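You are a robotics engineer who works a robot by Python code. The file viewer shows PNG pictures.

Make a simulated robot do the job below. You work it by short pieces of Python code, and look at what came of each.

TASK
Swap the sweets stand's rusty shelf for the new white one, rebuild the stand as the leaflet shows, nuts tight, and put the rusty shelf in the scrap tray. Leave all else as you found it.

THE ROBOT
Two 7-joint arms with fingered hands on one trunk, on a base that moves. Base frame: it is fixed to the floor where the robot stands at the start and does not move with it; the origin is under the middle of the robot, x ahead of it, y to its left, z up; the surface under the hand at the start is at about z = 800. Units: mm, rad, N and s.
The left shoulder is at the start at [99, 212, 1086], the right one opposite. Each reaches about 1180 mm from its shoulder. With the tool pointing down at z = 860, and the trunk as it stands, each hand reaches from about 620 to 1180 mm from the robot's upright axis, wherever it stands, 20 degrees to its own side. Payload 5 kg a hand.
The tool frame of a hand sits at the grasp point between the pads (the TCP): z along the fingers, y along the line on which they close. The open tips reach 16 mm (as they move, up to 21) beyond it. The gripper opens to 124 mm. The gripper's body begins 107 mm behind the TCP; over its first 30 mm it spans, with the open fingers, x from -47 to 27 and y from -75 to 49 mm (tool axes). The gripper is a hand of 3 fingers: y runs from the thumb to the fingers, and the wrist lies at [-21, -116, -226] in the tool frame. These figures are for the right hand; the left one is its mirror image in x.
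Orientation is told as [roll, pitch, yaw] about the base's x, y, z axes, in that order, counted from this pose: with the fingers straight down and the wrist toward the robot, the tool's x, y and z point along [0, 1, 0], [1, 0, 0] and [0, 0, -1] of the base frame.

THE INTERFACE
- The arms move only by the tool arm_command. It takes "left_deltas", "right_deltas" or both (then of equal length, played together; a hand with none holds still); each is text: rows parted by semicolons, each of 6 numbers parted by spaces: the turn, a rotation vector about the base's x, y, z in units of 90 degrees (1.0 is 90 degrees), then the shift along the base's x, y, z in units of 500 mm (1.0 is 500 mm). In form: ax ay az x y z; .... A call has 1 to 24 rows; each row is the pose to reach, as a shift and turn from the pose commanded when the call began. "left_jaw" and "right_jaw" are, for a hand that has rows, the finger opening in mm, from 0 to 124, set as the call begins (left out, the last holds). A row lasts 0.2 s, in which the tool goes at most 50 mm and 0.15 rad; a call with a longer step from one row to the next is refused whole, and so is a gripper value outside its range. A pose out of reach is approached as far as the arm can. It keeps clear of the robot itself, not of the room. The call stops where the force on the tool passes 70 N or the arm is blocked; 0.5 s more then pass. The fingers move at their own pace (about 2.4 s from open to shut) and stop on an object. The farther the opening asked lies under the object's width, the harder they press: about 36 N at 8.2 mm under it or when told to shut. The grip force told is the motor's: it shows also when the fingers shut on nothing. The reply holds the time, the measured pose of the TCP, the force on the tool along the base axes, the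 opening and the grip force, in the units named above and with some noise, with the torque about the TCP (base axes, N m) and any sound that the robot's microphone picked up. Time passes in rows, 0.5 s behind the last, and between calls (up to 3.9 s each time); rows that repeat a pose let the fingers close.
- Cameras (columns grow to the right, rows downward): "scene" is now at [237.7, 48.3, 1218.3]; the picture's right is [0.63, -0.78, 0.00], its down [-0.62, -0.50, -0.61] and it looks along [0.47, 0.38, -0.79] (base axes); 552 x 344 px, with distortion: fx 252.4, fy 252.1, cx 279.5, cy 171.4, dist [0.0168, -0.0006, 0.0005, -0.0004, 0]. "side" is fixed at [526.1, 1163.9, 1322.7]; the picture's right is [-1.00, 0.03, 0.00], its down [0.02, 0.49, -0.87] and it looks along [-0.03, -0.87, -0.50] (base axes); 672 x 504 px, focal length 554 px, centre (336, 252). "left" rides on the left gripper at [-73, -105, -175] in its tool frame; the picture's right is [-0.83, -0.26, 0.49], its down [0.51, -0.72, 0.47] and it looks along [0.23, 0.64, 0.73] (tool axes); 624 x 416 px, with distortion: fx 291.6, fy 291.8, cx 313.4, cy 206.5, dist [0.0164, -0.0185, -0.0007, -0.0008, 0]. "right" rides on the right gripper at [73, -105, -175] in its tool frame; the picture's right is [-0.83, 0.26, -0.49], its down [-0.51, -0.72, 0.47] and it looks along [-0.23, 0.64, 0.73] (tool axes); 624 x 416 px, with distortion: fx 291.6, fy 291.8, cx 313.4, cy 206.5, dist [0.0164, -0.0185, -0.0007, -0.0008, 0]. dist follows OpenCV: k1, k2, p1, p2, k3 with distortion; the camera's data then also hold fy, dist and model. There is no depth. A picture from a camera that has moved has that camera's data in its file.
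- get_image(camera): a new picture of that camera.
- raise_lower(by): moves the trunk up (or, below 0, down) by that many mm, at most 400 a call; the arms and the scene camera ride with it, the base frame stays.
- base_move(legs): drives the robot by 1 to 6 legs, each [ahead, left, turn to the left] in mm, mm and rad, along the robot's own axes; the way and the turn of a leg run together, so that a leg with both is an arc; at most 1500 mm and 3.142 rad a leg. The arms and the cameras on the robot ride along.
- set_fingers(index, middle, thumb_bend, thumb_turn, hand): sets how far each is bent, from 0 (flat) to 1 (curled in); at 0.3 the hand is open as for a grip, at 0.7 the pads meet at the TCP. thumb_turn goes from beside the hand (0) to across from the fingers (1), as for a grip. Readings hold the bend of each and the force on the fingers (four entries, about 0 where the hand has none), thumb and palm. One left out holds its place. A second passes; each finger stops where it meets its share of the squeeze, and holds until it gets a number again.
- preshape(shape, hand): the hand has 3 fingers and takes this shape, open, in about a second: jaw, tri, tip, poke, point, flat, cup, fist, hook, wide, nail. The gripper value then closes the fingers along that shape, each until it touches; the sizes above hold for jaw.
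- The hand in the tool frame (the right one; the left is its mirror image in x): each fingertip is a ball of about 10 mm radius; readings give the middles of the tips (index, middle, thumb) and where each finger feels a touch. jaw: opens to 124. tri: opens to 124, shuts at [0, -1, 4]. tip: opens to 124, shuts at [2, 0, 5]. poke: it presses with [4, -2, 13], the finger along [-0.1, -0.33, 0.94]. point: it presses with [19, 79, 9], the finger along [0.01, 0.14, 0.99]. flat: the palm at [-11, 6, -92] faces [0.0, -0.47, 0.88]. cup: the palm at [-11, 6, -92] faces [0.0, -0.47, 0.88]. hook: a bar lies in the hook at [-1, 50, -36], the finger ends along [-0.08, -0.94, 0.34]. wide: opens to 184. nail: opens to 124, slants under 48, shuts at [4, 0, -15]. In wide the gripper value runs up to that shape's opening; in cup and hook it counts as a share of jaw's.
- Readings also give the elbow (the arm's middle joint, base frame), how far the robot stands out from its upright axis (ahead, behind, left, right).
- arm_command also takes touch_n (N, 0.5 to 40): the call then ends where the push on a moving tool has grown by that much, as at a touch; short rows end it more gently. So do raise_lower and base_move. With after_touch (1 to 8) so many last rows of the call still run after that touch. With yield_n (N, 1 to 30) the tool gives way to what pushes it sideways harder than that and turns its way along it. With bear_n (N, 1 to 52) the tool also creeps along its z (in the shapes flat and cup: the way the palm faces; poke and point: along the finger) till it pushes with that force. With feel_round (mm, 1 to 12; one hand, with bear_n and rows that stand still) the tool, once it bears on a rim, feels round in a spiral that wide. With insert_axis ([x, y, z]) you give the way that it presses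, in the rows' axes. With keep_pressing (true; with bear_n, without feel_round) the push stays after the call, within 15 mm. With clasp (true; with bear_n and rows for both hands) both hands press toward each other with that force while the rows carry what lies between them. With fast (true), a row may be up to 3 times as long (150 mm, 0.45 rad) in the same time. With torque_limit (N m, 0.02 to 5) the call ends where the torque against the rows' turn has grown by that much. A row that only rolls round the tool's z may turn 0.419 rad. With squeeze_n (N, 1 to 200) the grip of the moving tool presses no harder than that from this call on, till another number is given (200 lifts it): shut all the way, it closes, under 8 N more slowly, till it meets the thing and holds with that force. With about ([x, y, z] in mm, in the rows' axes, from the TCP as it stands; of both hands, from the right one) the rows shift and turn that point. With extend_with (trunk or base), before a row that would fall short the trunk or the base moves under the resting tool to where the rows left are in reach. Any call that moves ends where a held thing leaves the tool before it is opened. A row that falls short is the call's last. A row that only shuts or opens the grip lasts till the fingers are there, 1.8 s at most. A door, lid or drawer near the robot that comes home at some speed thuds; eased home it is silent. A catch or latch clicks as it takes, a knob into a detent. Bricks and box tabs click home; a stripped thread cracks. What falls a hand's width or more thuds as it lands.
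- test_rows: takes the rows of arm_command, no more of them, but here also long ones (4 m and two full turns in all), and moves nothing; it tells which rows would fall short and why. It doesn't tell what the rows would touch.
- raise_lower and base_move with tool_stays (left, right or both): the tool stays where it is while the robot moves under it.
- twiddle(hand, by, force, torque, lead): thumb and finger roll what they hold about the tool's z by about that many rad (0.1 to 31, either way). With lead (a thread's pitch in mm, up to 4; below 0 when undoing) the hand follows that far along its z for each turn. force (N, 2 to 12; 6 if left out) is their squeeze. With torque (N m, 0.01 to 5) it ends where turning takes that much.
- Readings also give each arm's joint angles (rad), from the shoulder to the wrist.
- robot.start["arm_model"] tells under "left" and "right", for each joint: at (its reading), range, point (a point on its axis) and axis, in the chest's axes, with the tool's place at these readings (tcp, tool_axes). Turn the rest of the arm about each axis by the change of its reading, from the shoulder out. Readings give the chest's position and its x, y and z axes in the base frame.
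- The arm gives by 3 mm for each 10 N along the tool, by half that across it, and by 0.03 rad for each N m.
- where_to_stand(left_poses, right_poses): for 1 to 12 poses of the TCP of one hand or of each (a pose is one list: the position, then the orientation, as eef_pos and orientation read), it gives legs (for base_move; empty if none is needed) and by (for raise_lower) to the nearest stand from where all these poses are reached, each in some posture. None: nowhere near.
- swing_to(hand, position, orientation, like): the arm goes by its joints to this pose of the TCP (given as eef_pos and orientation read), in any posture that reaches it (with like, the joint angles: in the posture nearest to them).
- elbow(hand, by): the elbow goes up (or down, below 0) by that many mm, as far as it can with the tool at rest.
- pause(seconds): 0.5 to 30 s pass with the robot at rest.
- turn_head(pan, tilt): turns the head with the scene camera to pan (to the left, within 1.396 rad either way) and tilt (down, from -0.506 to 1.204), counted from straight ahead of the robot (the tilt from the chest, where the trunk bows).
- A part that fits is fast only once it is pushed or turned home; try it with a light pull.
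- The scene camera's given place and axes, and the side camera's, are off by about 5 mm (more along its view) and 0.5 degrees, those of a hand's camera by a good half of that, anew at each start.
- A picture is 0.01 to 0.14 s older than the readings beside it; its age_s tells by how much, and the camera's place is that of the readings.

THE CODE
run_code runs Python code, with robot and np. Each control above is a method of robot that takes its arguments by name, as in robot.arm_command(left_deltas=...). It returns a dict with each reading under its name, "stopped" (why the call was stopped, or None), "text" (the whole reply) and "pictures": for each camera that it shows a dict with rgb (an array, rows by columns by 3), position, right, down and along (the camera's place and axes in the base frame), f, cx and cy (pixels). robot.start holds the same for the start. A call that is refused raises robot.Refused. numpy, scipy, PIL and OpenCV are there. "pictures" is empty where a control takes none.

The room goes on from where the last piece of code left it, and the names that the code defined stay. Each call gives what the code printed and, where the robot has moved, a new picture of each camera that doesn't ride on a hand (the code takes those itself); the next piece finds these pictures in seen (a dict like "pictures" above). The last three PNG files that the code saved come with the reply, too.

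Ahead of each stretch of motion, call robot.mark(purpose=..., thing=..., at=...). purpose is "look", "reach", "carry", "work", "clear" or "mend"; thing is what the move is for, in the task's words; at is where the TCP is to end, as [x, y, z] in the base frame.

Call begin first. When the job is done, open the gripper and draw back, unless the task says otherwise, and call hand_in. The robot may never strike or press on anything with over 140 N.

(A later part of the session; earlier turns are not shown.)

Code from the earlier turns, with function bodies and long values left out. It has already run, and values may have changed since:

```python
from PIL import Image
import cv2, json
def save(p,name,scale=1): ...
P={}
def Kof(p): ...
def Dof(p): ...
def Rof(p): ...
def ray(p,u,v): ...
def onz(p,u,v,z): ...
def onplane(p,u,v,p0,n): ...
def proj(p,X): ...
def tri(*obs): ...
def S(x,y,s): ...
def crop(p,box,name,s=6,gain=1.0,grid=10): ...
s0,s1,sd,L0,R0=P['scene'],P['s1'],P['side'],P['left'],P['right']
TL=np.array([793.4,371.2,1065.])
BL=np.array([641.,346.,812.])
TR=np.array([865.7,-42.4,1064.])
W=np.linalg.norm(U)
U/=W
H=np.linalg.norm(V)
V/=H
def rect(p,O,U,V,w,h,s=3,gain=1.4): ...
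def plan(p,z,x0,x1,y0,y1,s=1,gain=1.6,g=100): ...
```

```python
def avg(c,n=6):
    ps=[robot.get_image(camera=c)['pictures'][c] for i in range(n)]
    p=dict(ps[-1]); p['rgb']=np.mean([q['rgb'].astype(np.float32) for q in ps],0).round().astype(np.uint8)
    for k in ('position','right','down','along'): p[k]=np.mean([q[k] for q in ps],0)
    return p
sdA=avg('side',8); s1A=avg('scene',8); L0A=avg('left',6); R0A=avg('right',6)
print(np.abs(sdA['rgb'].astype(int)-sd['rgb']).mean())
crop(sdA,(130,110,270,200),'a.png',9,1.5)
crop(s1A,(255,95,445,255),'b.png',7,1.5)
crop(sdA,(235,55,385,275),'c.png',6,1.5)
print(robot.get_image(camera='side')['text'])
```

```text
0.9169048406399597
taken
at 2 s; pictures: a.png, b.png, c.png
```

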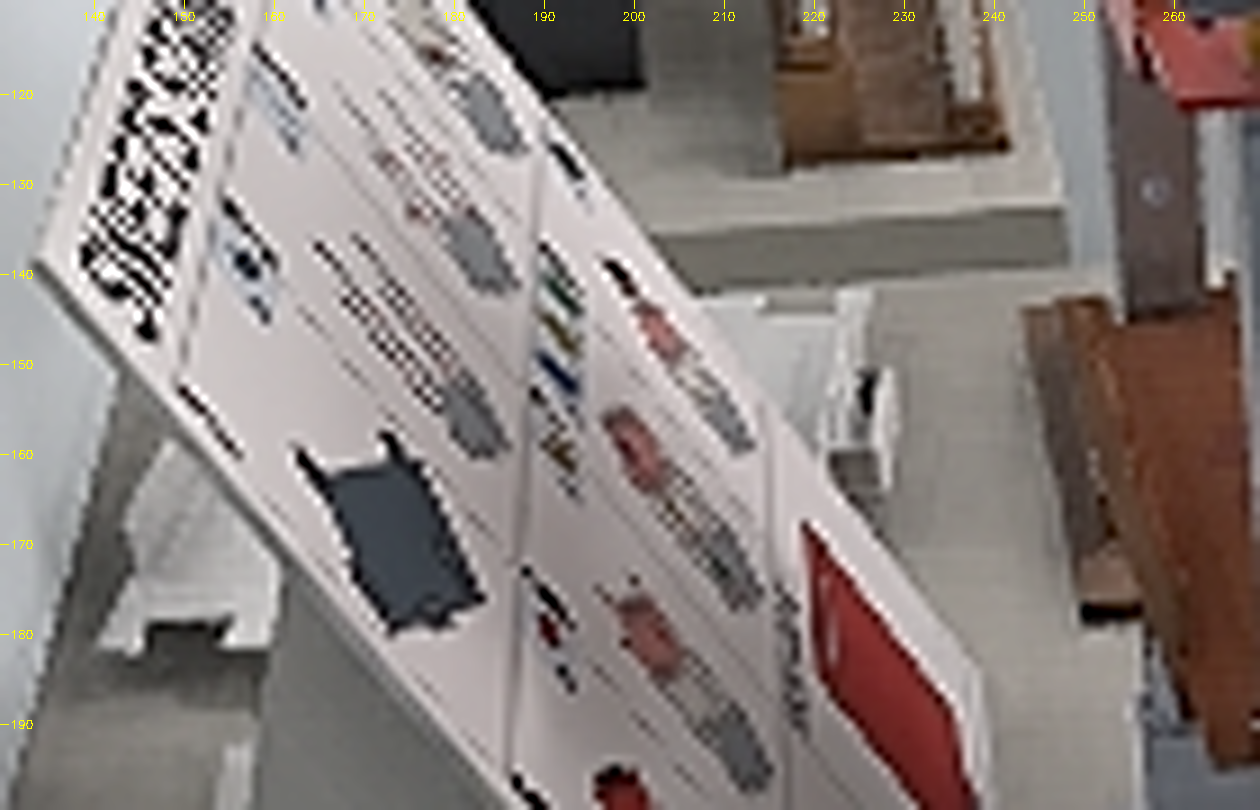

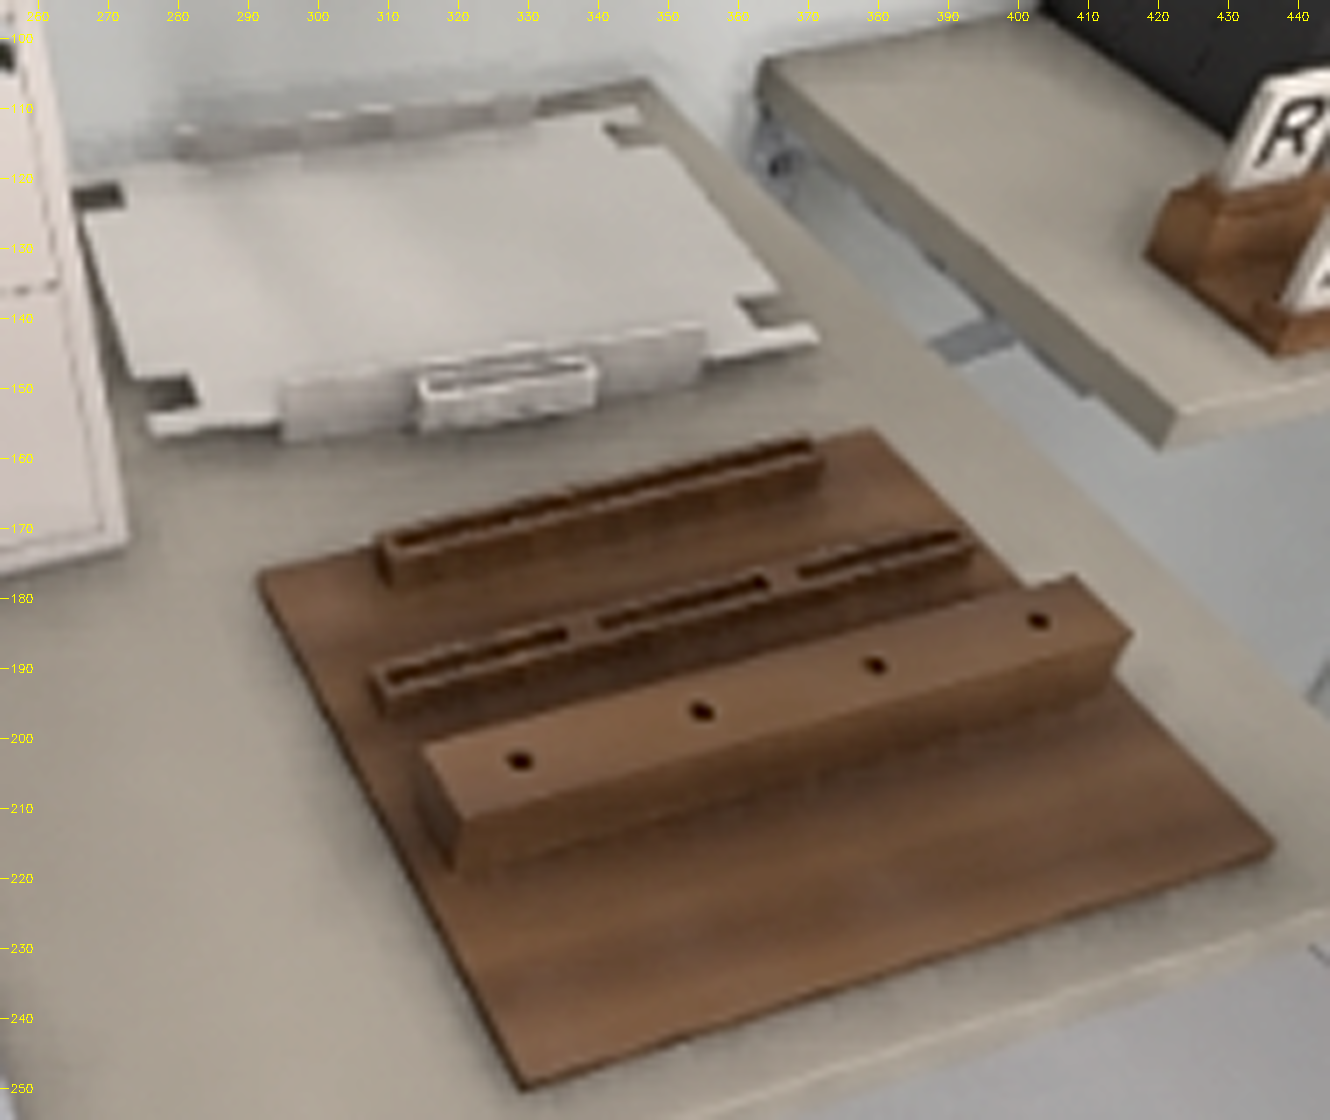

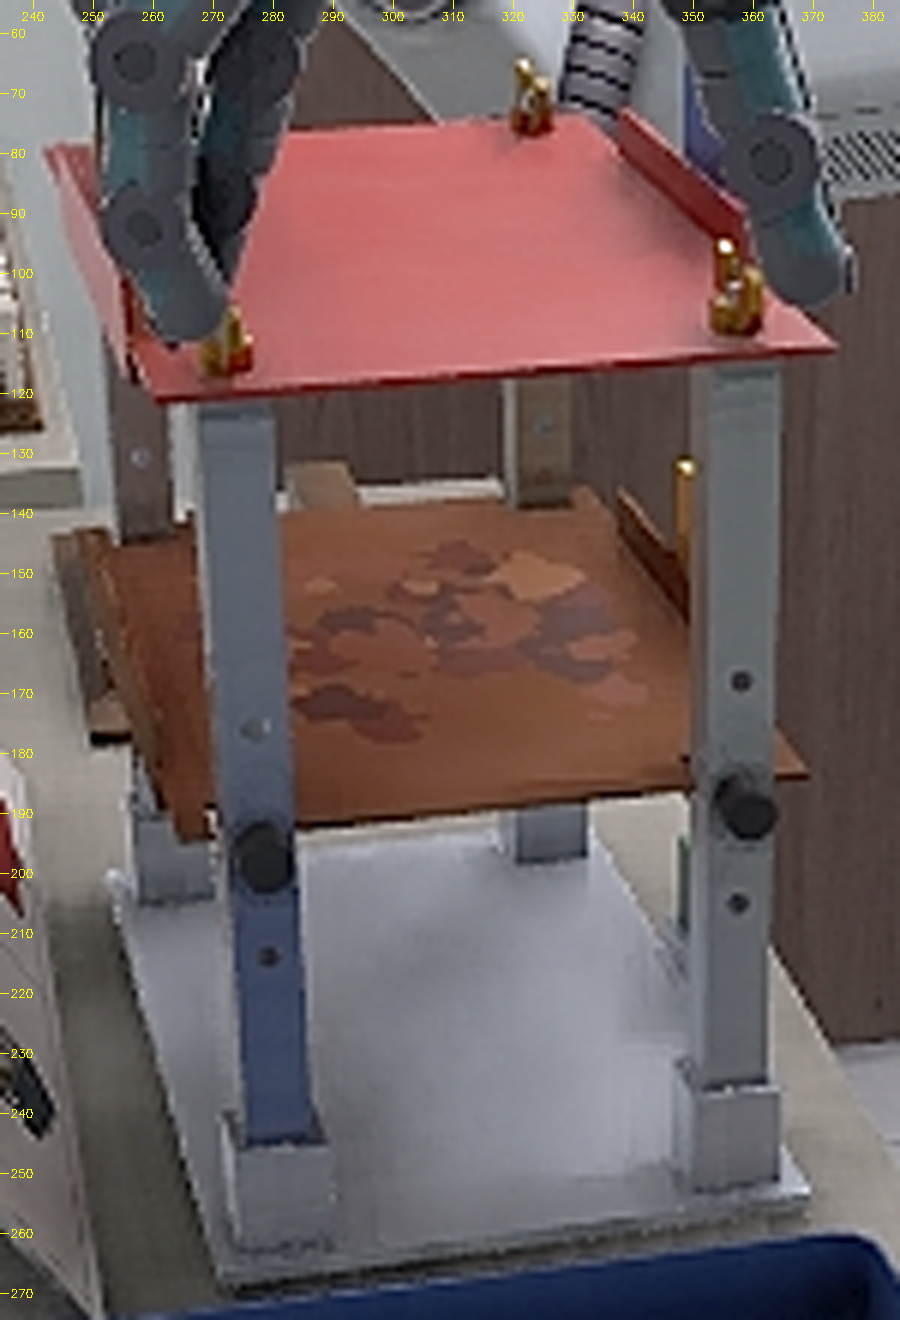

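```python
from scipy.spatial.transform import Rotation as Rot
from scipy.optimize import least_squares
AM=robot.start['arm_model']
RT0=np.array([[0,1,0],[1,0,0],[0,0,-1.]]).T
def R_of(o): return Rot.from_euler('xyz',o).as_matrix()@RT0
def o_of(R): return Rot.from_matrix(R@RT0.T).as_euler('xyz')
def rod(a,t):
    K=np.array([[0,-a[2],a[1]],[a[2],0,-a[0]],[-a[1],a[0],0]]); return np.eye(3)+np.sin(t)*K+(1-np.cos(t))*K@K
MM={h:dict(at=np.array(AM[h]['at']),pt=np.array(AM[h]['point']),ax=np.array([np.array(a)/np.linalg.norm(a) for a in AM[h]['axis']]),tcp=np.array(AM[h]['tcp']),R=np.array(AM[h]['tool_axes']).T,rng=np.array(AM[h]['range'])) for h in ('left','right')}
def fk(h,q,chest):
    m=MM[h]; R=chest[1].copy(); t=np.array(chest[0],float); pts=[];axs=[]
    for i in range(7):
        pts.append(R@m['pt'][i]+t); axs.append(R@m['ax'][i])
        Ri=rod(m['ax'][i],q[i]-m['at'][i]); t=t+R@(m['pt'][i]-Ri@m['pt'][i]); R=R@Ri
    return R@m['tcp']+t,R@m['R'],np.array(pts),np.array(axs)
def chest_of(r): return (np.array(r['chest position']),np.array(r['chest axes']).T)
ch0=chest_of(robot.start)
for h in ('left','right'):
    p,R,pts,axs=fk(h,np.array(robot.start[h+'_joint angles']),ch0); print(p,o_of(R),pts.round(0))
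psi=np.radians(12); A_=np.array([np.cos(psi),np.sin(psi),0]); B_=np.array([-np.sin(psi),np.cos(psi),0]); C=np.array([553,156,0.])
def st(a,b,z): return C+a*A_+b*B_+np.array([0,0,z])
for nm,(a,b) in dict(FR=(-70,-127),BR=(70,-127)).items():
    for ys in ([-1.6,0,1.6],[-0.8,0.8,2.4],[0,1.6,3.1]):
        r=robot.where_to_stand(right_poses=[list(st(a,b,1075))+[0,0,psi+y] for y in ys]); print(nm,ys,r['text'] if 'text' in r else r)
```

```text
[ 518.6278299   377.84416316 1123.01782634] [ 0.00066177 -0.00011627  0.00022958] [[  98.  127. 1087.]
 [  98.  211. 1087.]
 [  92.  353. 1109.]
 [ 106.  682. 1181.]
 [ 213.  608. 1247.]
 [ 403.  399. 1349.]
 [ 436.  399. 1305.]]
[ 723.34593433 -161.16609404 1051.31756652] [ 3.94095578e-04 -5.66284694e-04  4.05871991e-05] [[  98. -128. 1087.]
 [  98. -212. 1087.]
 [ 207. -297. 1045.]
 [ 481. -477.  971.]
 [ 545. -390. 1069.]
 [ 607. -183. 1277.]
 [ 641. -183. 1233.]]
FR [-1.6, 0, 1.6] legs: []
by: 0.0
FR [-0.8, 0.8, 2.4] legs: []
by: 0.0
FR [0, 1.6, 3.1] legs: []
by: 0.0
BR [-1.6, 0, 1.6] legs: []
by: 0.0
BR [-0.8, 0.8, 2.4] legs: []
by: 0.0
BR [0, 1.6, 3.1] legs: []
by: 0.0
at 2 s; pictures: scene, side
```

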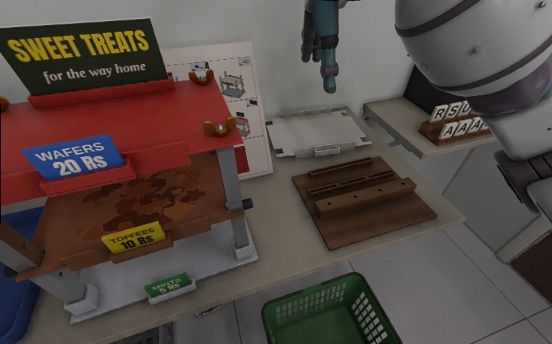

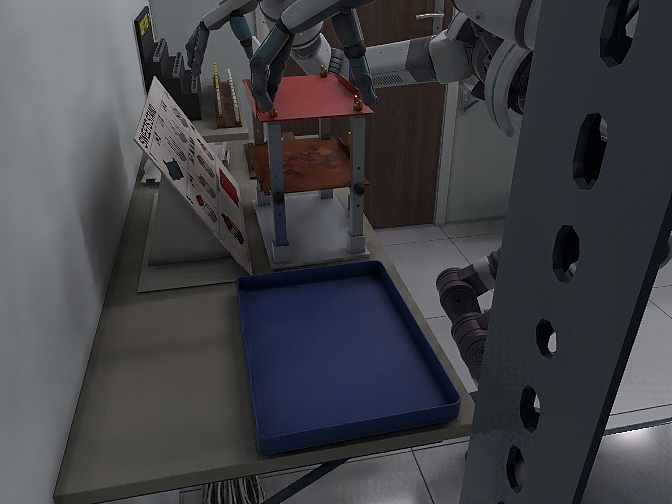

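```python
def ik(h,p,R,q0,chest,it=60,marg=0.03,ns=0.1):
    m=MM[h]; q=np.array(q0,float); lo,hi=m['rng'][:,0]+marg,m['rng'][:,1]-marg; mid=(lo+hi)/2; hw=(hi-lo)/2
    for k in range(it):
        pp,RR,pts,axs=fk(h,q,chest)
        e=np.r_[(p-pp)/300,Rot.from_matrix(R@RR.T).as_rotvec()]
        J=np.vstack([np.cross(axs,pp-pts).T/300,axs.T])
        w=np.ones(7)
        for rep in range(2):
            Jw=J*w; Ji=Jw.T@np.linalg.inv(Jw@Jw.T+1e-4*np.eye(6))
            dq=Ji@e
            if k<it-10:
                x=(q-mid)/hw; dq=dq+(np.eye(7)-Ji@Jw)@(-ns*x**5*w)
            w=np.where(((q>=hi)&(dq>0))|((q<=lo)&(dq<0)),0,w)
        n=np.abs(dq).max(); q=np.clip(q+dq*min(1,0.3/(n+1e-9)),lo,hi)
    pp,RR,pts,axs=fk(h,q,chest)
    return q,np.linalg.norm(p-pp),np.linalg.norm(Rot.from_matrix(R@RR.T).as_rotvec()),pts
def yawrange(h,p,chest,q0,y0=0):
    out={}
    q,ep,er,pts=ik(h,p,R_of([0,0,y0]),q0,chest,150)
    if ep>2: return None
    res=[]
    for sg in (-1,1):
        qq=q.copy(); y=y0; last=pts
        while abs(y)<5:
            q2,ep,er,pt=ik(h,p,R_of([0,0,y+sg*0.15]),qq,chest,20)
            if ep>1 or er>0.01: break
            qq=q2;y+=sg*0.15;last=pt
        res.append((round(y,2),qq.round(1).tolist(),last[3].round(-1).tolist()))
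    return res
qR=np.array(robot.start['right_joint angles']); qL=np.array(robot.start['left_joint angles'])
for dz,dx in ((0,0),(200,0),(280,-100)):
    ch=(ch0[0]+[dx,0,dz],ch0[1])
    print(dz,dx)
    for h,q0,a,b in (('right',qR,-70,-127),('right',qR,70,-127),('left',qL,-70,127),('left',qL,70,127)):
        print(h,a,b,yawrange(h,st(a,b,1075),ch,q0,0.5 if h=='right' else -0.5))
```

```text
0 0
right -70 -127 [(-1.3, [2.9, 0.3, -1.8, 2.1, 2.1, -1.9, 2.9], [450.0, -310.0, 1400.0]), (4.4, [2.9, 0.3, -1.8, 1.9, 2.4, -2.0, -2.9], [470.0, -300.0, 1380.0])]
right 70 -127 [(-1.75, [2.9, 0.1, -2.0, 1.6, 2.2, -2.0, 3.0], [470.0, -230.0, 1390.0]), (4.1, [2.9, 0.1, -2.0, 1.5, 2.4, -2.0, -3.0], [480.0, -230.0, 1380.0])]
left -70 127 [(-4.1, [0.1, 2.3, 0.9, 2.2, 2.3, -2.0, -3.0], [290.0, 540.0, 1380.0]), (-0.5, [0.9, 1.8, 0.3, 2.5, 1.9, -1.2, 0.5], [100.0, 680.0, 1200.0])]
left 70 127 [(-3.65, [-0.0, 2.4, 0.8, 1.8, 2.4, -2.0, -2.9], [350.0, 500.0, 1380.0]), (2.2, [0.1, 2.5, 0.6, 1.9, 2.2, -1.9, 3.0], [320.0, 470.0, 1430.0])]
200 0
right -70 -127 None
right 70 -127 [(-1.9, [2.9, -0.2, -2.4, 1.6, 2.4, -1.5, 3.0], [470.0, -120.0, 1580.0]), (4.4, [2.4, 0.2, -1.8, 1.6, 1.9, -2.0, -3.0], [560.0, -260.0, 1390.0])]
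left -70 127 None
left 70 127 [(-3.95, [-0.4, 2.3, 0.9, 2.0, 2.0, -1.8, -2.9], [410.0, 530.0, 1450.0]), (1.9, [-0.1, 2.5, 0.6, 2.1, 1.9, -1.5, 3.0], [400.0, 470.0, 1560.0])]
280 -100
right -70 -127 [(-1.3, [2.4, 0.2, -2.0, 2.0, 1.6, -1.8, 3.0], [460.0, -290.0, 1460.0]), (4.55, [2.3, 0.2, -1.8, 1.8, 1.7, -2.0, -3.0], [470.0, -290.0, 1400.0])]
right 70 -127 [(-2.05, [2.7, -0.2, -2.5, 1.3, 2.4, -1.5, 3.0], [430.0, -110.0, 1550.0]), (4.1, [2.3, 0.1, -1.9, 1.2, 1.9, -2.0, -3.0], [480.0, -220.0, 1400.0])]
left -70 127 [(-4.25, [2.4, 0.9, -2.0, 2.2, 1.7, -1.9, -3.0], [330.0, 550.0, 1420.0]), (-0.2, [1.1, 1.3, -0.5, 2.5, 0.9, -1.3, 0.9], [90.0, 660.0, 1240.0])]
left 70 127 [(-3.8, [-0.6, 2.5, 1.0, 1.6, 1.9, -1.8, -3.0], [380.0, 490.0, 1470.0]), (1.9, [-0.5, 2.5, 0.8, 1.8, 1.7, -1.7, 2.9], [370.0, 480.0, 1510.0])]
at 2 s; pictures: none, as the robot has not moved
```

```python
print('rack foot',onz(s0,*S(413,468,2.5),0), onz(s0,*S(255,597,2.5),100))
robot.mark(purpose='reach',thing='the sweets stand',at=[610,3,1250])
r=robot.raise_lower(by=200)
def show(r,keys=None):
    print('t',r['time_s'],'stopped:',r['stopped'])
    for h in ('left','right'):
        if keys and h not in keys: continue
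        print(h,'pos',r[h+'_eef_pos'],'ori',r[h+'_orientation'],'F',r[h+'_force'],'M',r[h+'_moment'],'w',r[h+'_grip_width'],'gf',r[h+'_finger_force'],'q',r[h+'_joint angles'],'elb',r[h+'_elbow'])
    extra=[l for l in r['text'].split('\n') if not l.startswith(('left_','right_','time_s','trunk','robot x','stands','chest','head'))]
    if extra: print(extra)
show(r); print(r['chest position'],r['chest axes'],r['stands out'])
```

```text
rack foot [ 462.08098942 1082.20659476    0.        ] [ 90.20251807 980.40086938 100.        ]
t 4.6 stopped: None
left pos [521.1, 378.8, 1319.5] ori [0.0, 0.0, -0.001] F [0.7, 0.8, 0.2] M [-0.02, 0.03, -0.02] w 123.8 gf 0.0 q [0.635, 1.918, 0.257, 2.227, 1.723, -1.237, 0.745] elb [54.2, 658.7, 1455.6]
right pos [725.1, -160.9, 1247.3] ori [0.002, 0.004, 0.001] F [0.2, 0.1, 0.0] M [-0.01, 0.0, -0.02] w 123.5 gf 0.1 q [1.59, 0.56, -0.59, 1.936, 0.826, -2.007, 0.768] elb [455.2, -448.1, 1153.8]
[43.1, -0.7, 1291.5] [[0.9193, -0.0001, -0.3937], [0.0001, 1.0, -0.0001], [0.3937, 0.0001, 0.9193]] [821.0, 260.0, 753.0, 542.0]
at 5 s; pictures: scene, side
```

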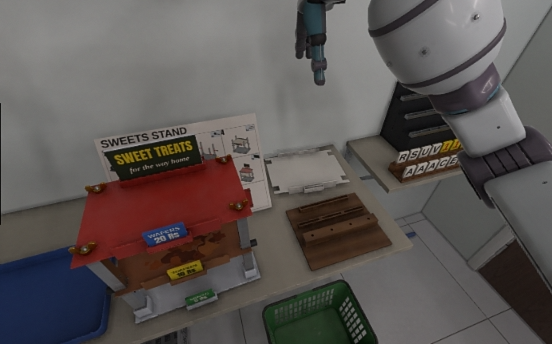

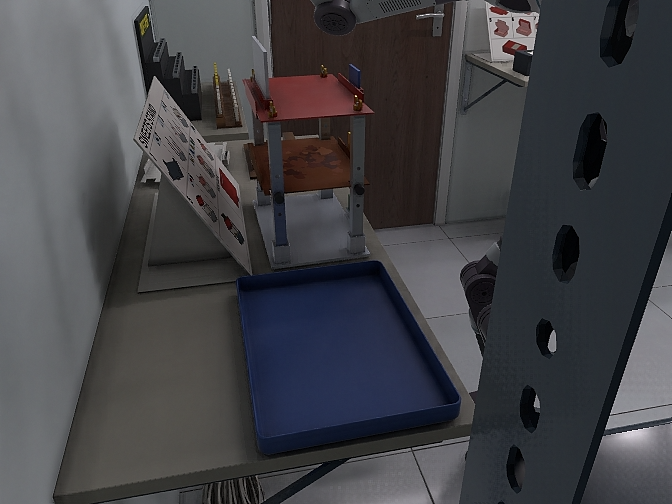

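```python
s2=avg('scene',4); L2=avg('left',4); R2=avg('right',4); sd2=avg('side',6)
r=robot.base_move(legs=[[-120,0,0.2]])
show(r); print(r['robot x, y, heading'],r['chest position'],r['chest axes'],r['stands out'])
s3=avg('scene',4); L3=avg('left',4); R3=avg('right',4)
save(L2,'a.png',2); save(L3,'b.png',2); save(R3,'c.png',2)
```

```text
t 6.5 stopped: None
left pos [314.1, 462.2, 1322.0] ori [0.0, 0.0, 0.201] F [0.3, -0.6, -0.6] M [0.0, 0.01, 0.03] w 124.0 gf 0.1 q [0.634, 1.918, 0.257, 2.225, 1.723, -1.239, 0.745] elb [-199.4, 644.0, 1460.3]
right pos [622.2, -23.8, 1247.9] ori [0.0, 0.0, 0.203] F [-0.3, 0.1, -0.2] M [-0.03, 0.03, -0.01] w 123.8 gf 0.0 q [1.592, 0.56, -0.59, 1.936, 0.824, -2.007, 0.768] elb [416.8, -361.7, 1154.0]
[-120.3, -13.8, 0.206] [-77.7, -4.3, 1291.3] [[0.9006, 0.1846, -0.3936], [-0.2007, 0.9796, 0.0002], [0.3856, 0.0788, 0.9193]] [821.0, 260.0, 752.0, 542.0]
at 7 s; pictures: scene, side, a.png, b.png, c.png
```

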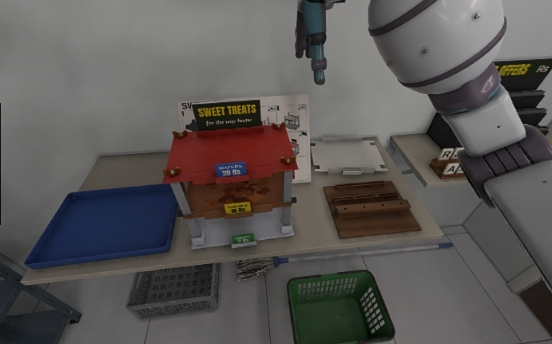

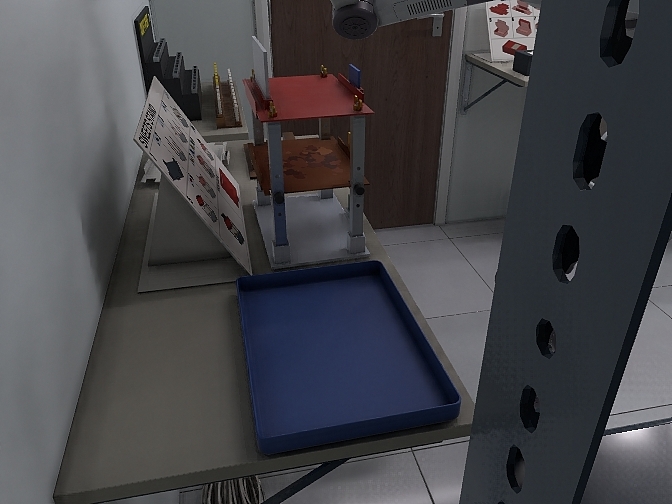

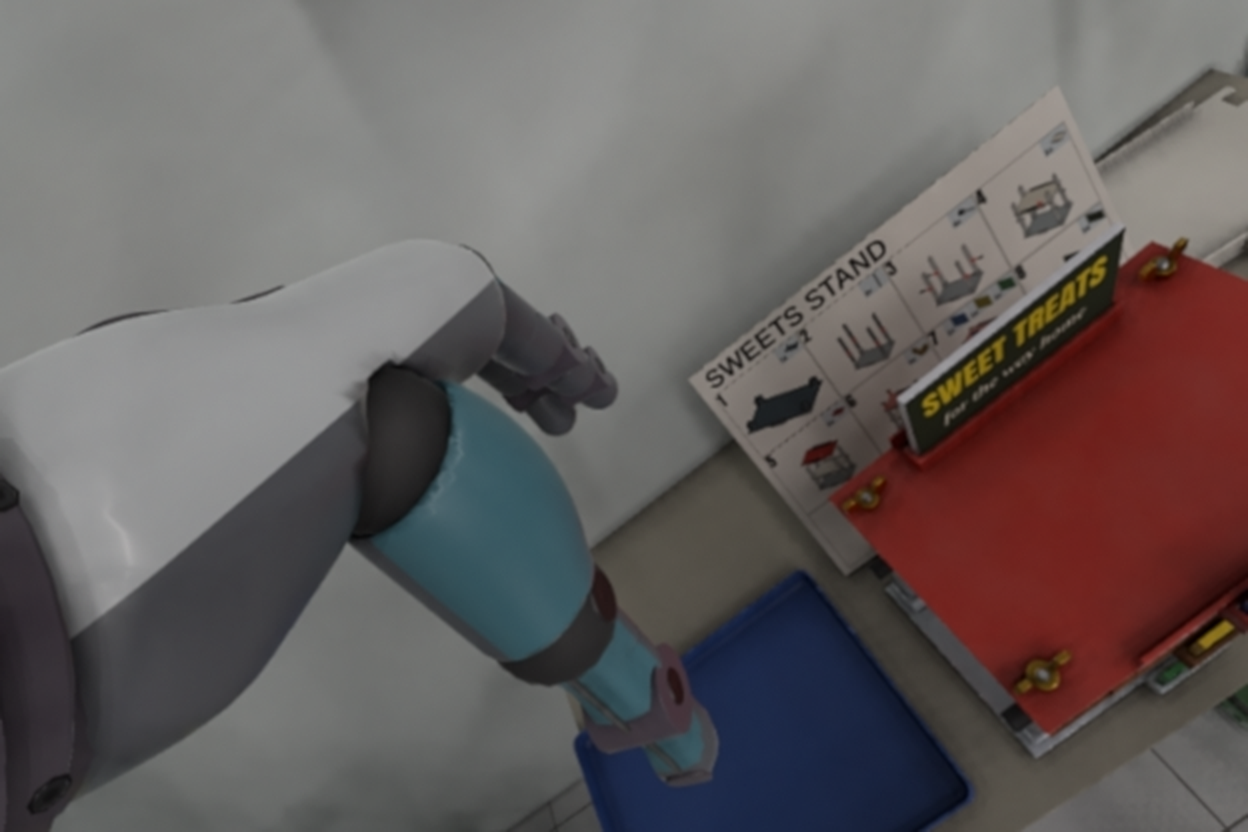

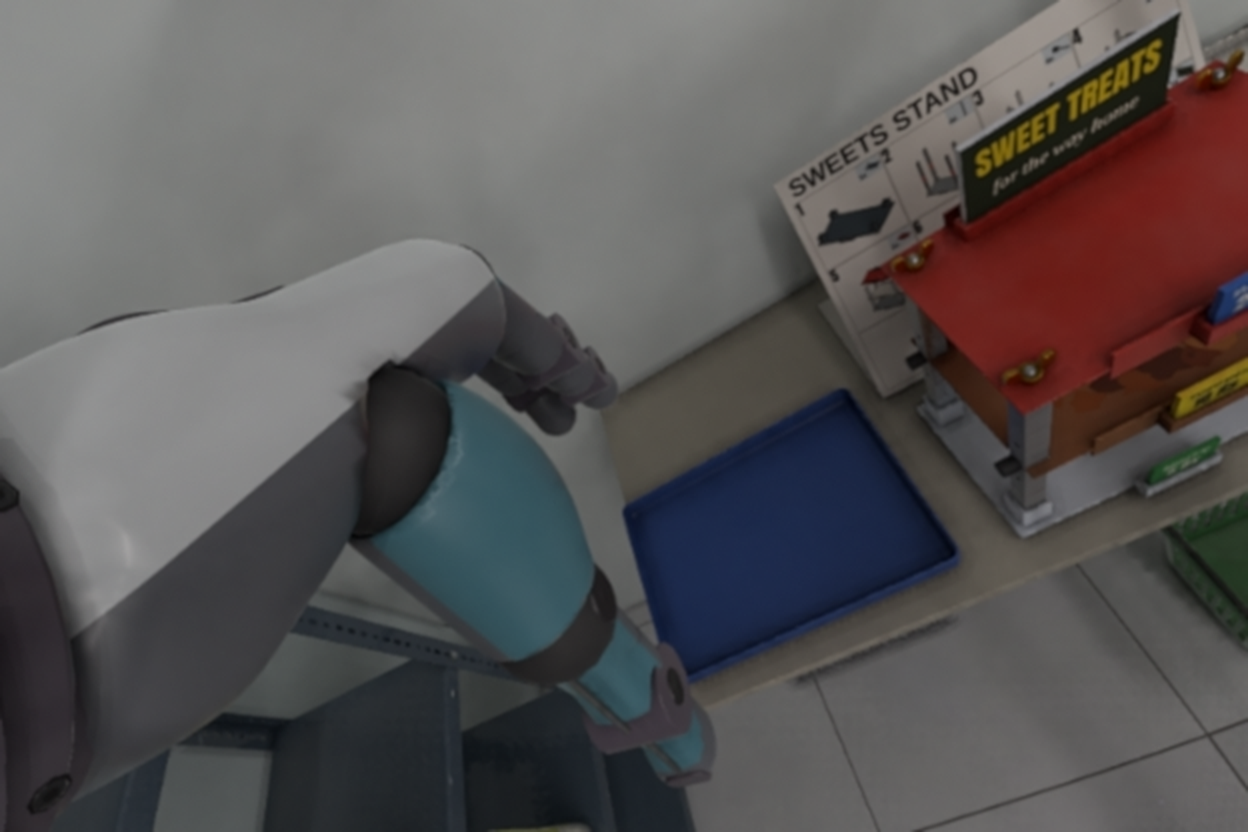

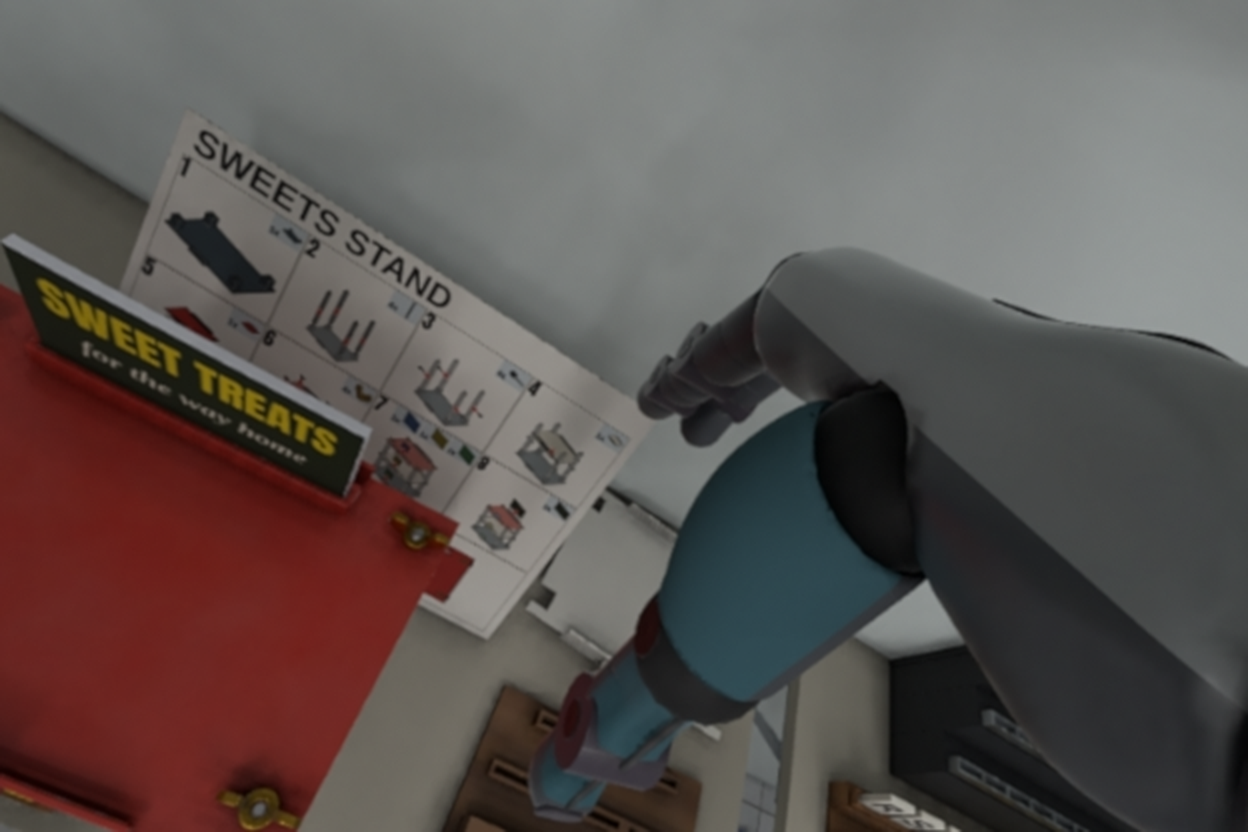

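```python
save(R2,'a.png',2)
crop(s2,(60,105,290,335),'b.png',5,1.5)
crop(s3,(155,90,430,260),'c.png',5,1.5)
```

```text
at 7 s; pictures: a.png, b.png, c.png
```

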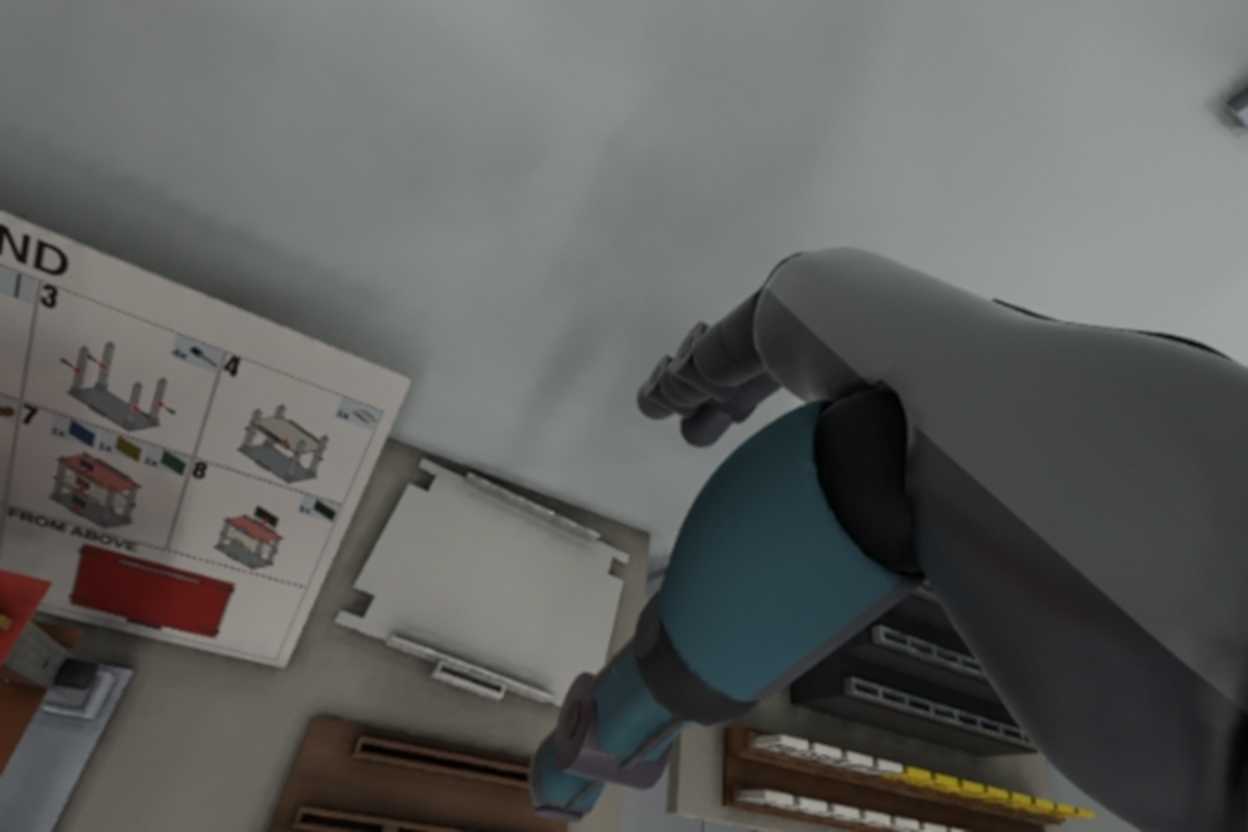

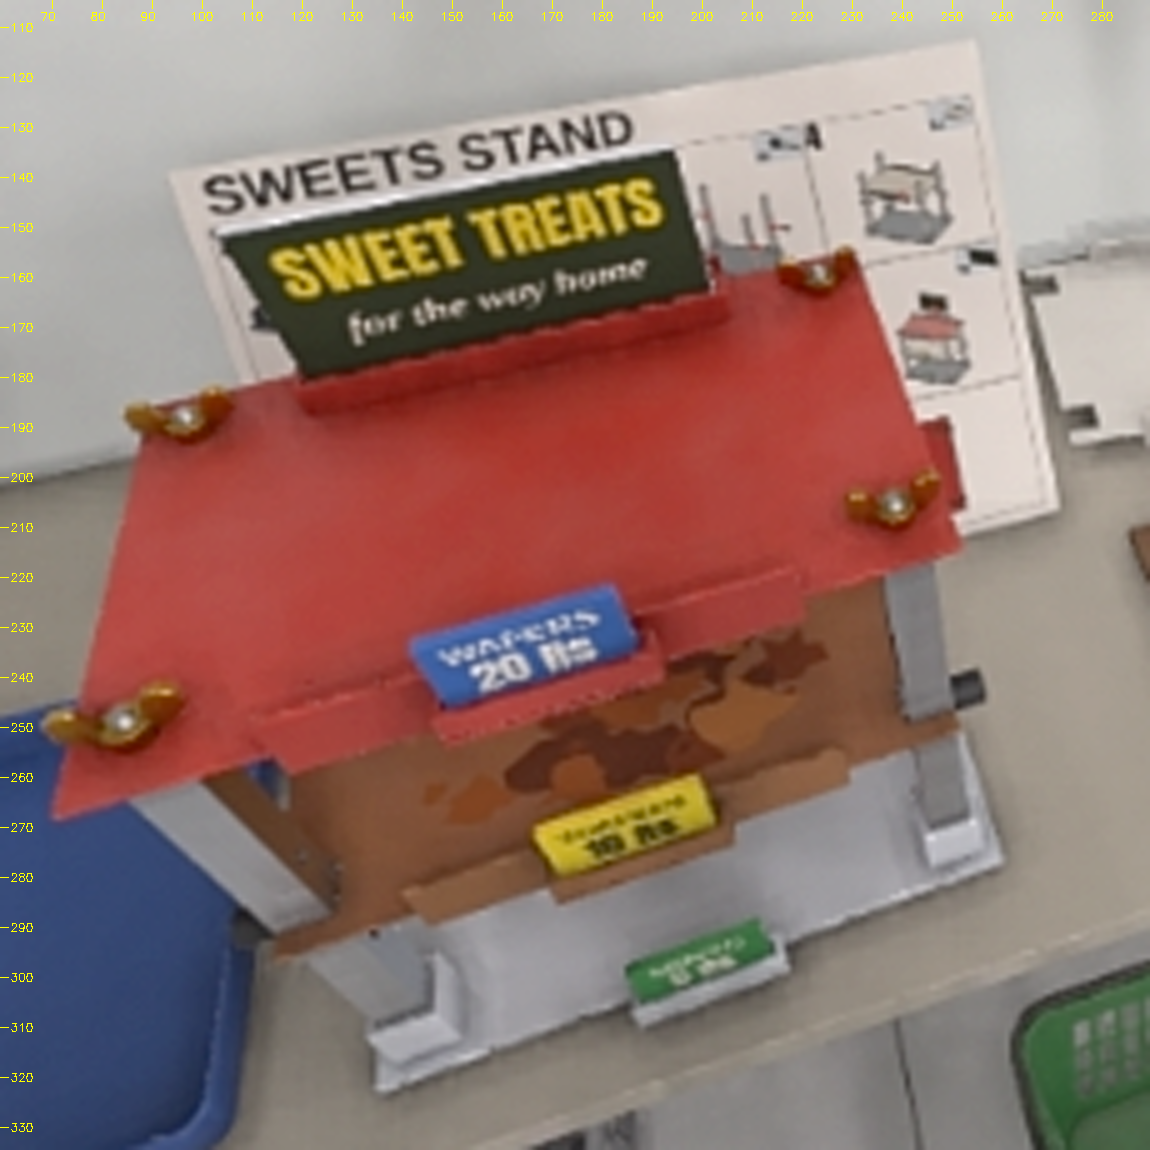

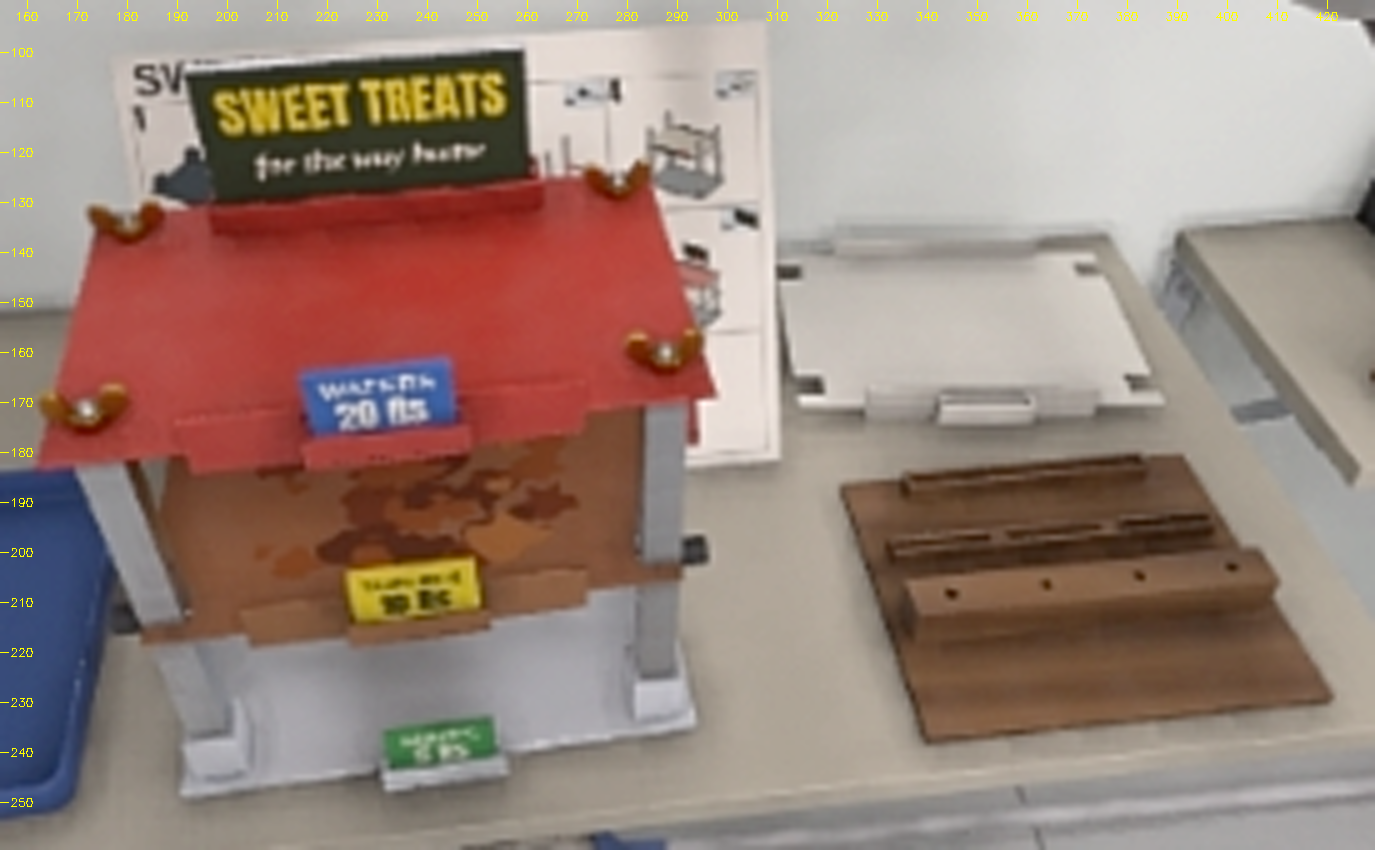

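```python
IM=dict(s0=(s0,'scene'),s1=(s1A,'scene'),s2=(s2,'scene'),s3=(s3,'scene'),sd=(sd2,'side'),L0=(L0A,'left'),L2=(L2,'left'),L3=(L3,'left'),R0=(R0A,'right'),R2=(R2,'right'),R3=(R3,'right'))
def CC(x,y,s,x0,y0): return (x0+(x+.5)/s-.5,y0+(y+.5)/s-.5)
conv=dict(s0=('s0',2.5,0,0),s1=('s1',2.5,0,0),s1c=('s1',7,255,95),s2=('s2',5,60,105),s3=('s3',5,155,90),sd=('sd',2,0,0),sdc=('sd',6,235,55),sda=('sd',9,130,110),
 L0=('L0',2,0,0),L2=('L2',2,0,0),L3=('L3',2,0,0),R0=('R0',2,0,0),R2=('R2',2,0,0),R3=('R3',2,0,0))
raw=dict(
sFL=dict(s0=(634,103),L0=(1056,575),L2=(1040,677),L3=(1028,371),s2=(122,721),s3=(85,411),sdc=(736,291)),
sBL=dict(L0=(785,341),L2=(867,498),L3=(913,260),s2=(184,416),s3=(126,220)),
sFR=dict(s0=(1233,255),s1=(549,319),s2=(896,505),s3=(665,352),R3=(259,808)),
sBR=dict(s0=(1236,92),s1=(505,194),s2=(819,272),s3=(619,181),L2=(1164,265),L3=(1220,74),R3=(418,535)),
tFL=dict(s0=(581,133),L0=(1066,683),L2=(1046,735),L3=(1023,413),s2=(53,819),s3=(38,467),sdc=(836,347)),
tBL=dict(L0=(735,352),L2=(829,499),sdc=(156,400)),
tFR=dict(s0=(1277,328),s1=(608,356),s2=(963,546),s3=(717,396),sdc=(586,116)),
tBR=dict(R3=(459,523),R2=(51,583),L2=(1153,242)),
lTL=dict(sd=(268,277),L0=(578,238),L2=(689,379),L3=(775,186),R3=(188,110),s2=(168,171),s3=(113,58)),
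lTR=dict(sd=(309,152),R0=(510,150),R2=(411,380),L2=(1057,86),s1=(626,101),s2=(975,38),s3=(765,24)),
lBR=dict(R0=(305,618),R2=(286,668),R3=(487,639),s1=(682,431),s0=(1175,449),s2=(1059,511),s3=(780,461)),
lBL=dict(sd=(503,548),L0=(796,512),L2=(845,575),L3=(884,397)),
wFL=dict(R0=(374,556),R2=(333,620),R3=(527,607),s1c=(148,433),s2=(1070,443),s3=(797,407)),
wBL=dict(R0=(478,365),R2=(424,458),sda=(100,648)),
wFR=dict(s1c=(820,342),s3=(1165,404),R3=(718,740)),
wBR=dict(R2=(629,555),s3=(1095,252),s1c=(636,106),L2=(1229,86)),
bBL=dict(R0=(345,686),R2=(313,716),R3=(504,685),s1c=(257,577),s0=(1226,499),s3=(840,485)),
bFL=dict(s0=(1208,757),s1c=(522,1088),s3=(925,742)),
bFR=dict(s1c=(1276,847),s3=(1333,698)),
bBR=dict(s1c=(873,428),s3=(1183,455),R0=(689,757),R3=(698,780)),
gTL=dict(L0=(820,130),L2=(906,404),L3=(961,150),R3=(2,243),s2=(222,237),s3=(187,72)),
gTR=dict(L2=(1124,230),L3=(1180,15),R3=(364,436),s1=(374,46),s2=(676,149),s3=(523,49)),
baFL=dict(s0=(626,452),s1=(176,806),sdc=(810,1190),L0=(1040,738),L2=(1034,755),L3=(1024,537),s2=(377,1090),s3=(182,795)),
baFR=dict(s0=(996,610),s1=(645,648),s2=(1003,862),s3=(696,725)),
)
OBS=[]
for n,d in raw.items():
    for k,(x,y) in d.items():
        im,s,x0,y0=conv[k]; OBS.append((n,im)+CC(x,y,s,x0,y0))
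CAMS=['scene','side','left','right']
def corr(p,c):
    q=dict(p); R=Rof(p); q['position']=np.array(p['position'])+R.T@c[:3]
    R2_=Rot.from_rotvec(c[3:6]).as_matrix()@R; q['right'],q['down'],q['along']=R2_; return q
CAL={c:np.zeros(6) for c in CAMS}
def BA(extra=None,verbose=True):
    global CAL,PT
    names=sorted({o[0] for o in OBS}); ims=sorted({o[1] for o in OBS})
    X0=np.array([tri(*[(corr(IM[o[1]][0],CAL[IM[o[1]][1]]),o[2],o[3]) for o in OBS if o[0]==n])[0] for n in names])
    by={im:[o for o in OBS if o[1]==im] for im in ims}
    idx={im:[names.index(o[0]) for o in by[im]] for im in ims}; uv={im:np.array([o[2:4] for o in by[im]]) for im in ims}
    sig=dict(scene=[5,5,8,.009,.009,.009],side=[5,5,8,.009,.009,.009],left=[3,3,4,.005,.005,.005],right=[3,3,4,.005,.005,.005])
    def f(x,raw=False):
        cal={c:x[6*i:6*i+6] for i,c in enumerate(CAMS)}; e=x[24:24+6*len(ims)].reshape(-1,6); X=x[24+6*len(ims):].reshape(-1,3); res=[];rr={}
        for j,im in enumerate(ims):
            p=corr(IM[im][0],cal[IM[im][1]]+e[j]); d=proj(p,X[idx[im]])-uv[im]; rr[im]=d; res.append(d.ravel()/0.6)
        if raw: return rr
        for c in CAMS: res.append(cal[c]/sig[c])
        res.append((e/[.3,.3,.3,.0008,.0008,.0008]).ravel())
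        if extra: res.append(np.array(extra(dict(zip(names,X)),cal),float))
        return np.concatenate(res)
    x0=np.r_[np.concatenate([CAL[c] for c in CAMS]),np.zeros(6*len(ims)),X0.ravel()]
    xs=np.r_[np.tile([1,1,1,.002,.002,.002],4+len(ims)),np.ones(X0.size)]
    s=least_squares(f,x0,x_scale=xs,loss='soft_l1',f_scale=2,max_nfev=30)
    CAL={c:s.x[6*i:6*i+6] for i,c in enumerate(CAMS)}; PT=dict(zip(names,s.x[24+6*len(ims):].reshape(-1,3)))
    cov=np.linalg.inv(s.jac.T@s.jac); sdv=np.sqrt(np.diag(cov))
    if verbose:
        for i,c in enumerate(CAMS): print(c,CAL[c][:3].round(1),np.degrees(CAL[c][3:]).round(2),'+-',sdv[6*i:6*i+3].round(1))
        for i,n in enumerate(names): print(n,PT[n].round(1),sdv[24+6*len(ims)+3*i:][:3].round(1))
        rr=f(s.x,True)
        for im in ims: print(im,'rms',np.sqrt((rr[im]**2).mean()).round(2),[(o[0],d.round(1).tolist()) for o,d in zip(by[im],rr[im]) if np.abs(d).max()>1.5])
def ex(X,cal):
    r=[]
    for grp in (['sFL','sBL','sFR','sBR'],['tFL','tBL','tFR','tBR'],['wFL','wBL','wFR','wBR'],['bFL','bBL','bFR','bBR'],['lTL','lTR'],['lBL','lBR'],['gTL','gTR'],['baFL','baFR']):
        m=np.mean([X[g][2] for g in grp]); r+=[(X[g][2]-m)/0.4 for g in grp]
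    return r
BA(ex)
```

```text
scene [-1.1 -3.2 -5.5] [ 0.43 -0.34  0.04] +- [1.1 1.7 1.9]
side [ 4.2 -0.9  3. ] [ 0.25 -0.03 -0.37] +- [3.4 3.  3.7]
left [ 5.2  1.4 -4.7] [-0.03  0.38  0.15] +- [2.  1.5 2. ]
right [-2.5 -2.1 -0. ] [-0.1  -0.13 -0.04] +- [1.6 1.8 2.2]
bBL [ 684.5 -108.5  808. ] [1.6 1.5 2.9]
bBR [ 728.  -352.9  808. ] [1.9 2.2 2.9]
bFL [ 483.8 -141.6  808. ] [1.5 1.4 2.9]
bFR [ 526.8 -387.3  808. ] [2.  2.2 2.9]
baFL [430.7 276.3 808.3] [1.3 1.4 2.8]
baFR [488.3  -9.2 808.4] [1.5 1.3 2.8]
gTL [ 598.5  242.6 1160.3] [1.5 1.5 2.4]
gTR [ 630.5   88.9 1159.9] [1.4 1.4 2.5]
lBL [640.3 343.6 809.1] [1.8 1.8 2.9]
lBR [708.9 -67.4 808.8] [1.6 1.6 2.9]
lTL [ 788.2  368.6 1064.3] [1.9 1.8 2.5]
lTR [ 859.2  -42.3 1064.5] [1.9 1.7 2.5]
sBL [ 590.7  288.2 1080.4] [1.6 1.5 2.5]
sBR [ 641.7   43.9 1080.3] [1.4 1.4 2.5]
sFL [ 454.9  260.5 1080.4] [1.2 1.3 2.5]
sFR [ 505.2   16.2 1080.3] [1.2 1.2 2.5]
tBL [ 608.6  311.1 1070.4] [1.6 1.6 2.5]
tBR [ 666.5   29.9 1070.8] [1.4 1.5 2.5]
tFL [ 429.9  274.8 1070.6] [1.2 1.3 2.5]
tFR [ 488.2   -7.2 1070.6] [1.4 1.2 2.5]
wBL [940.9 -73.2 815.1] [2.4 2.  3. ]
wBR [ 958.2 -341.3  815.1] [2.6 2.5 3. ]
wFL [757.6 -82.3 815.2] [1.8 1.7 3. ]
wFR [ 772.7 -351.2  815.2] [2.3 2.3 3. ]
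L0 rms 0.43 []
L2 rms 0.35 []
L3 rms 0.61 []
R0 rms 0.27 []
R2 rms 0.43 []
R3 rms 0.56 [('bBR', [2.1, 0.7])]
s0 rms 0.46 []
s1 rms 0.34 []
s2 rms 0.32 []
s3 rms 0.27 []
sd rms 0.44 []
at 7 s; pictures: none, as the robot has not moved
```

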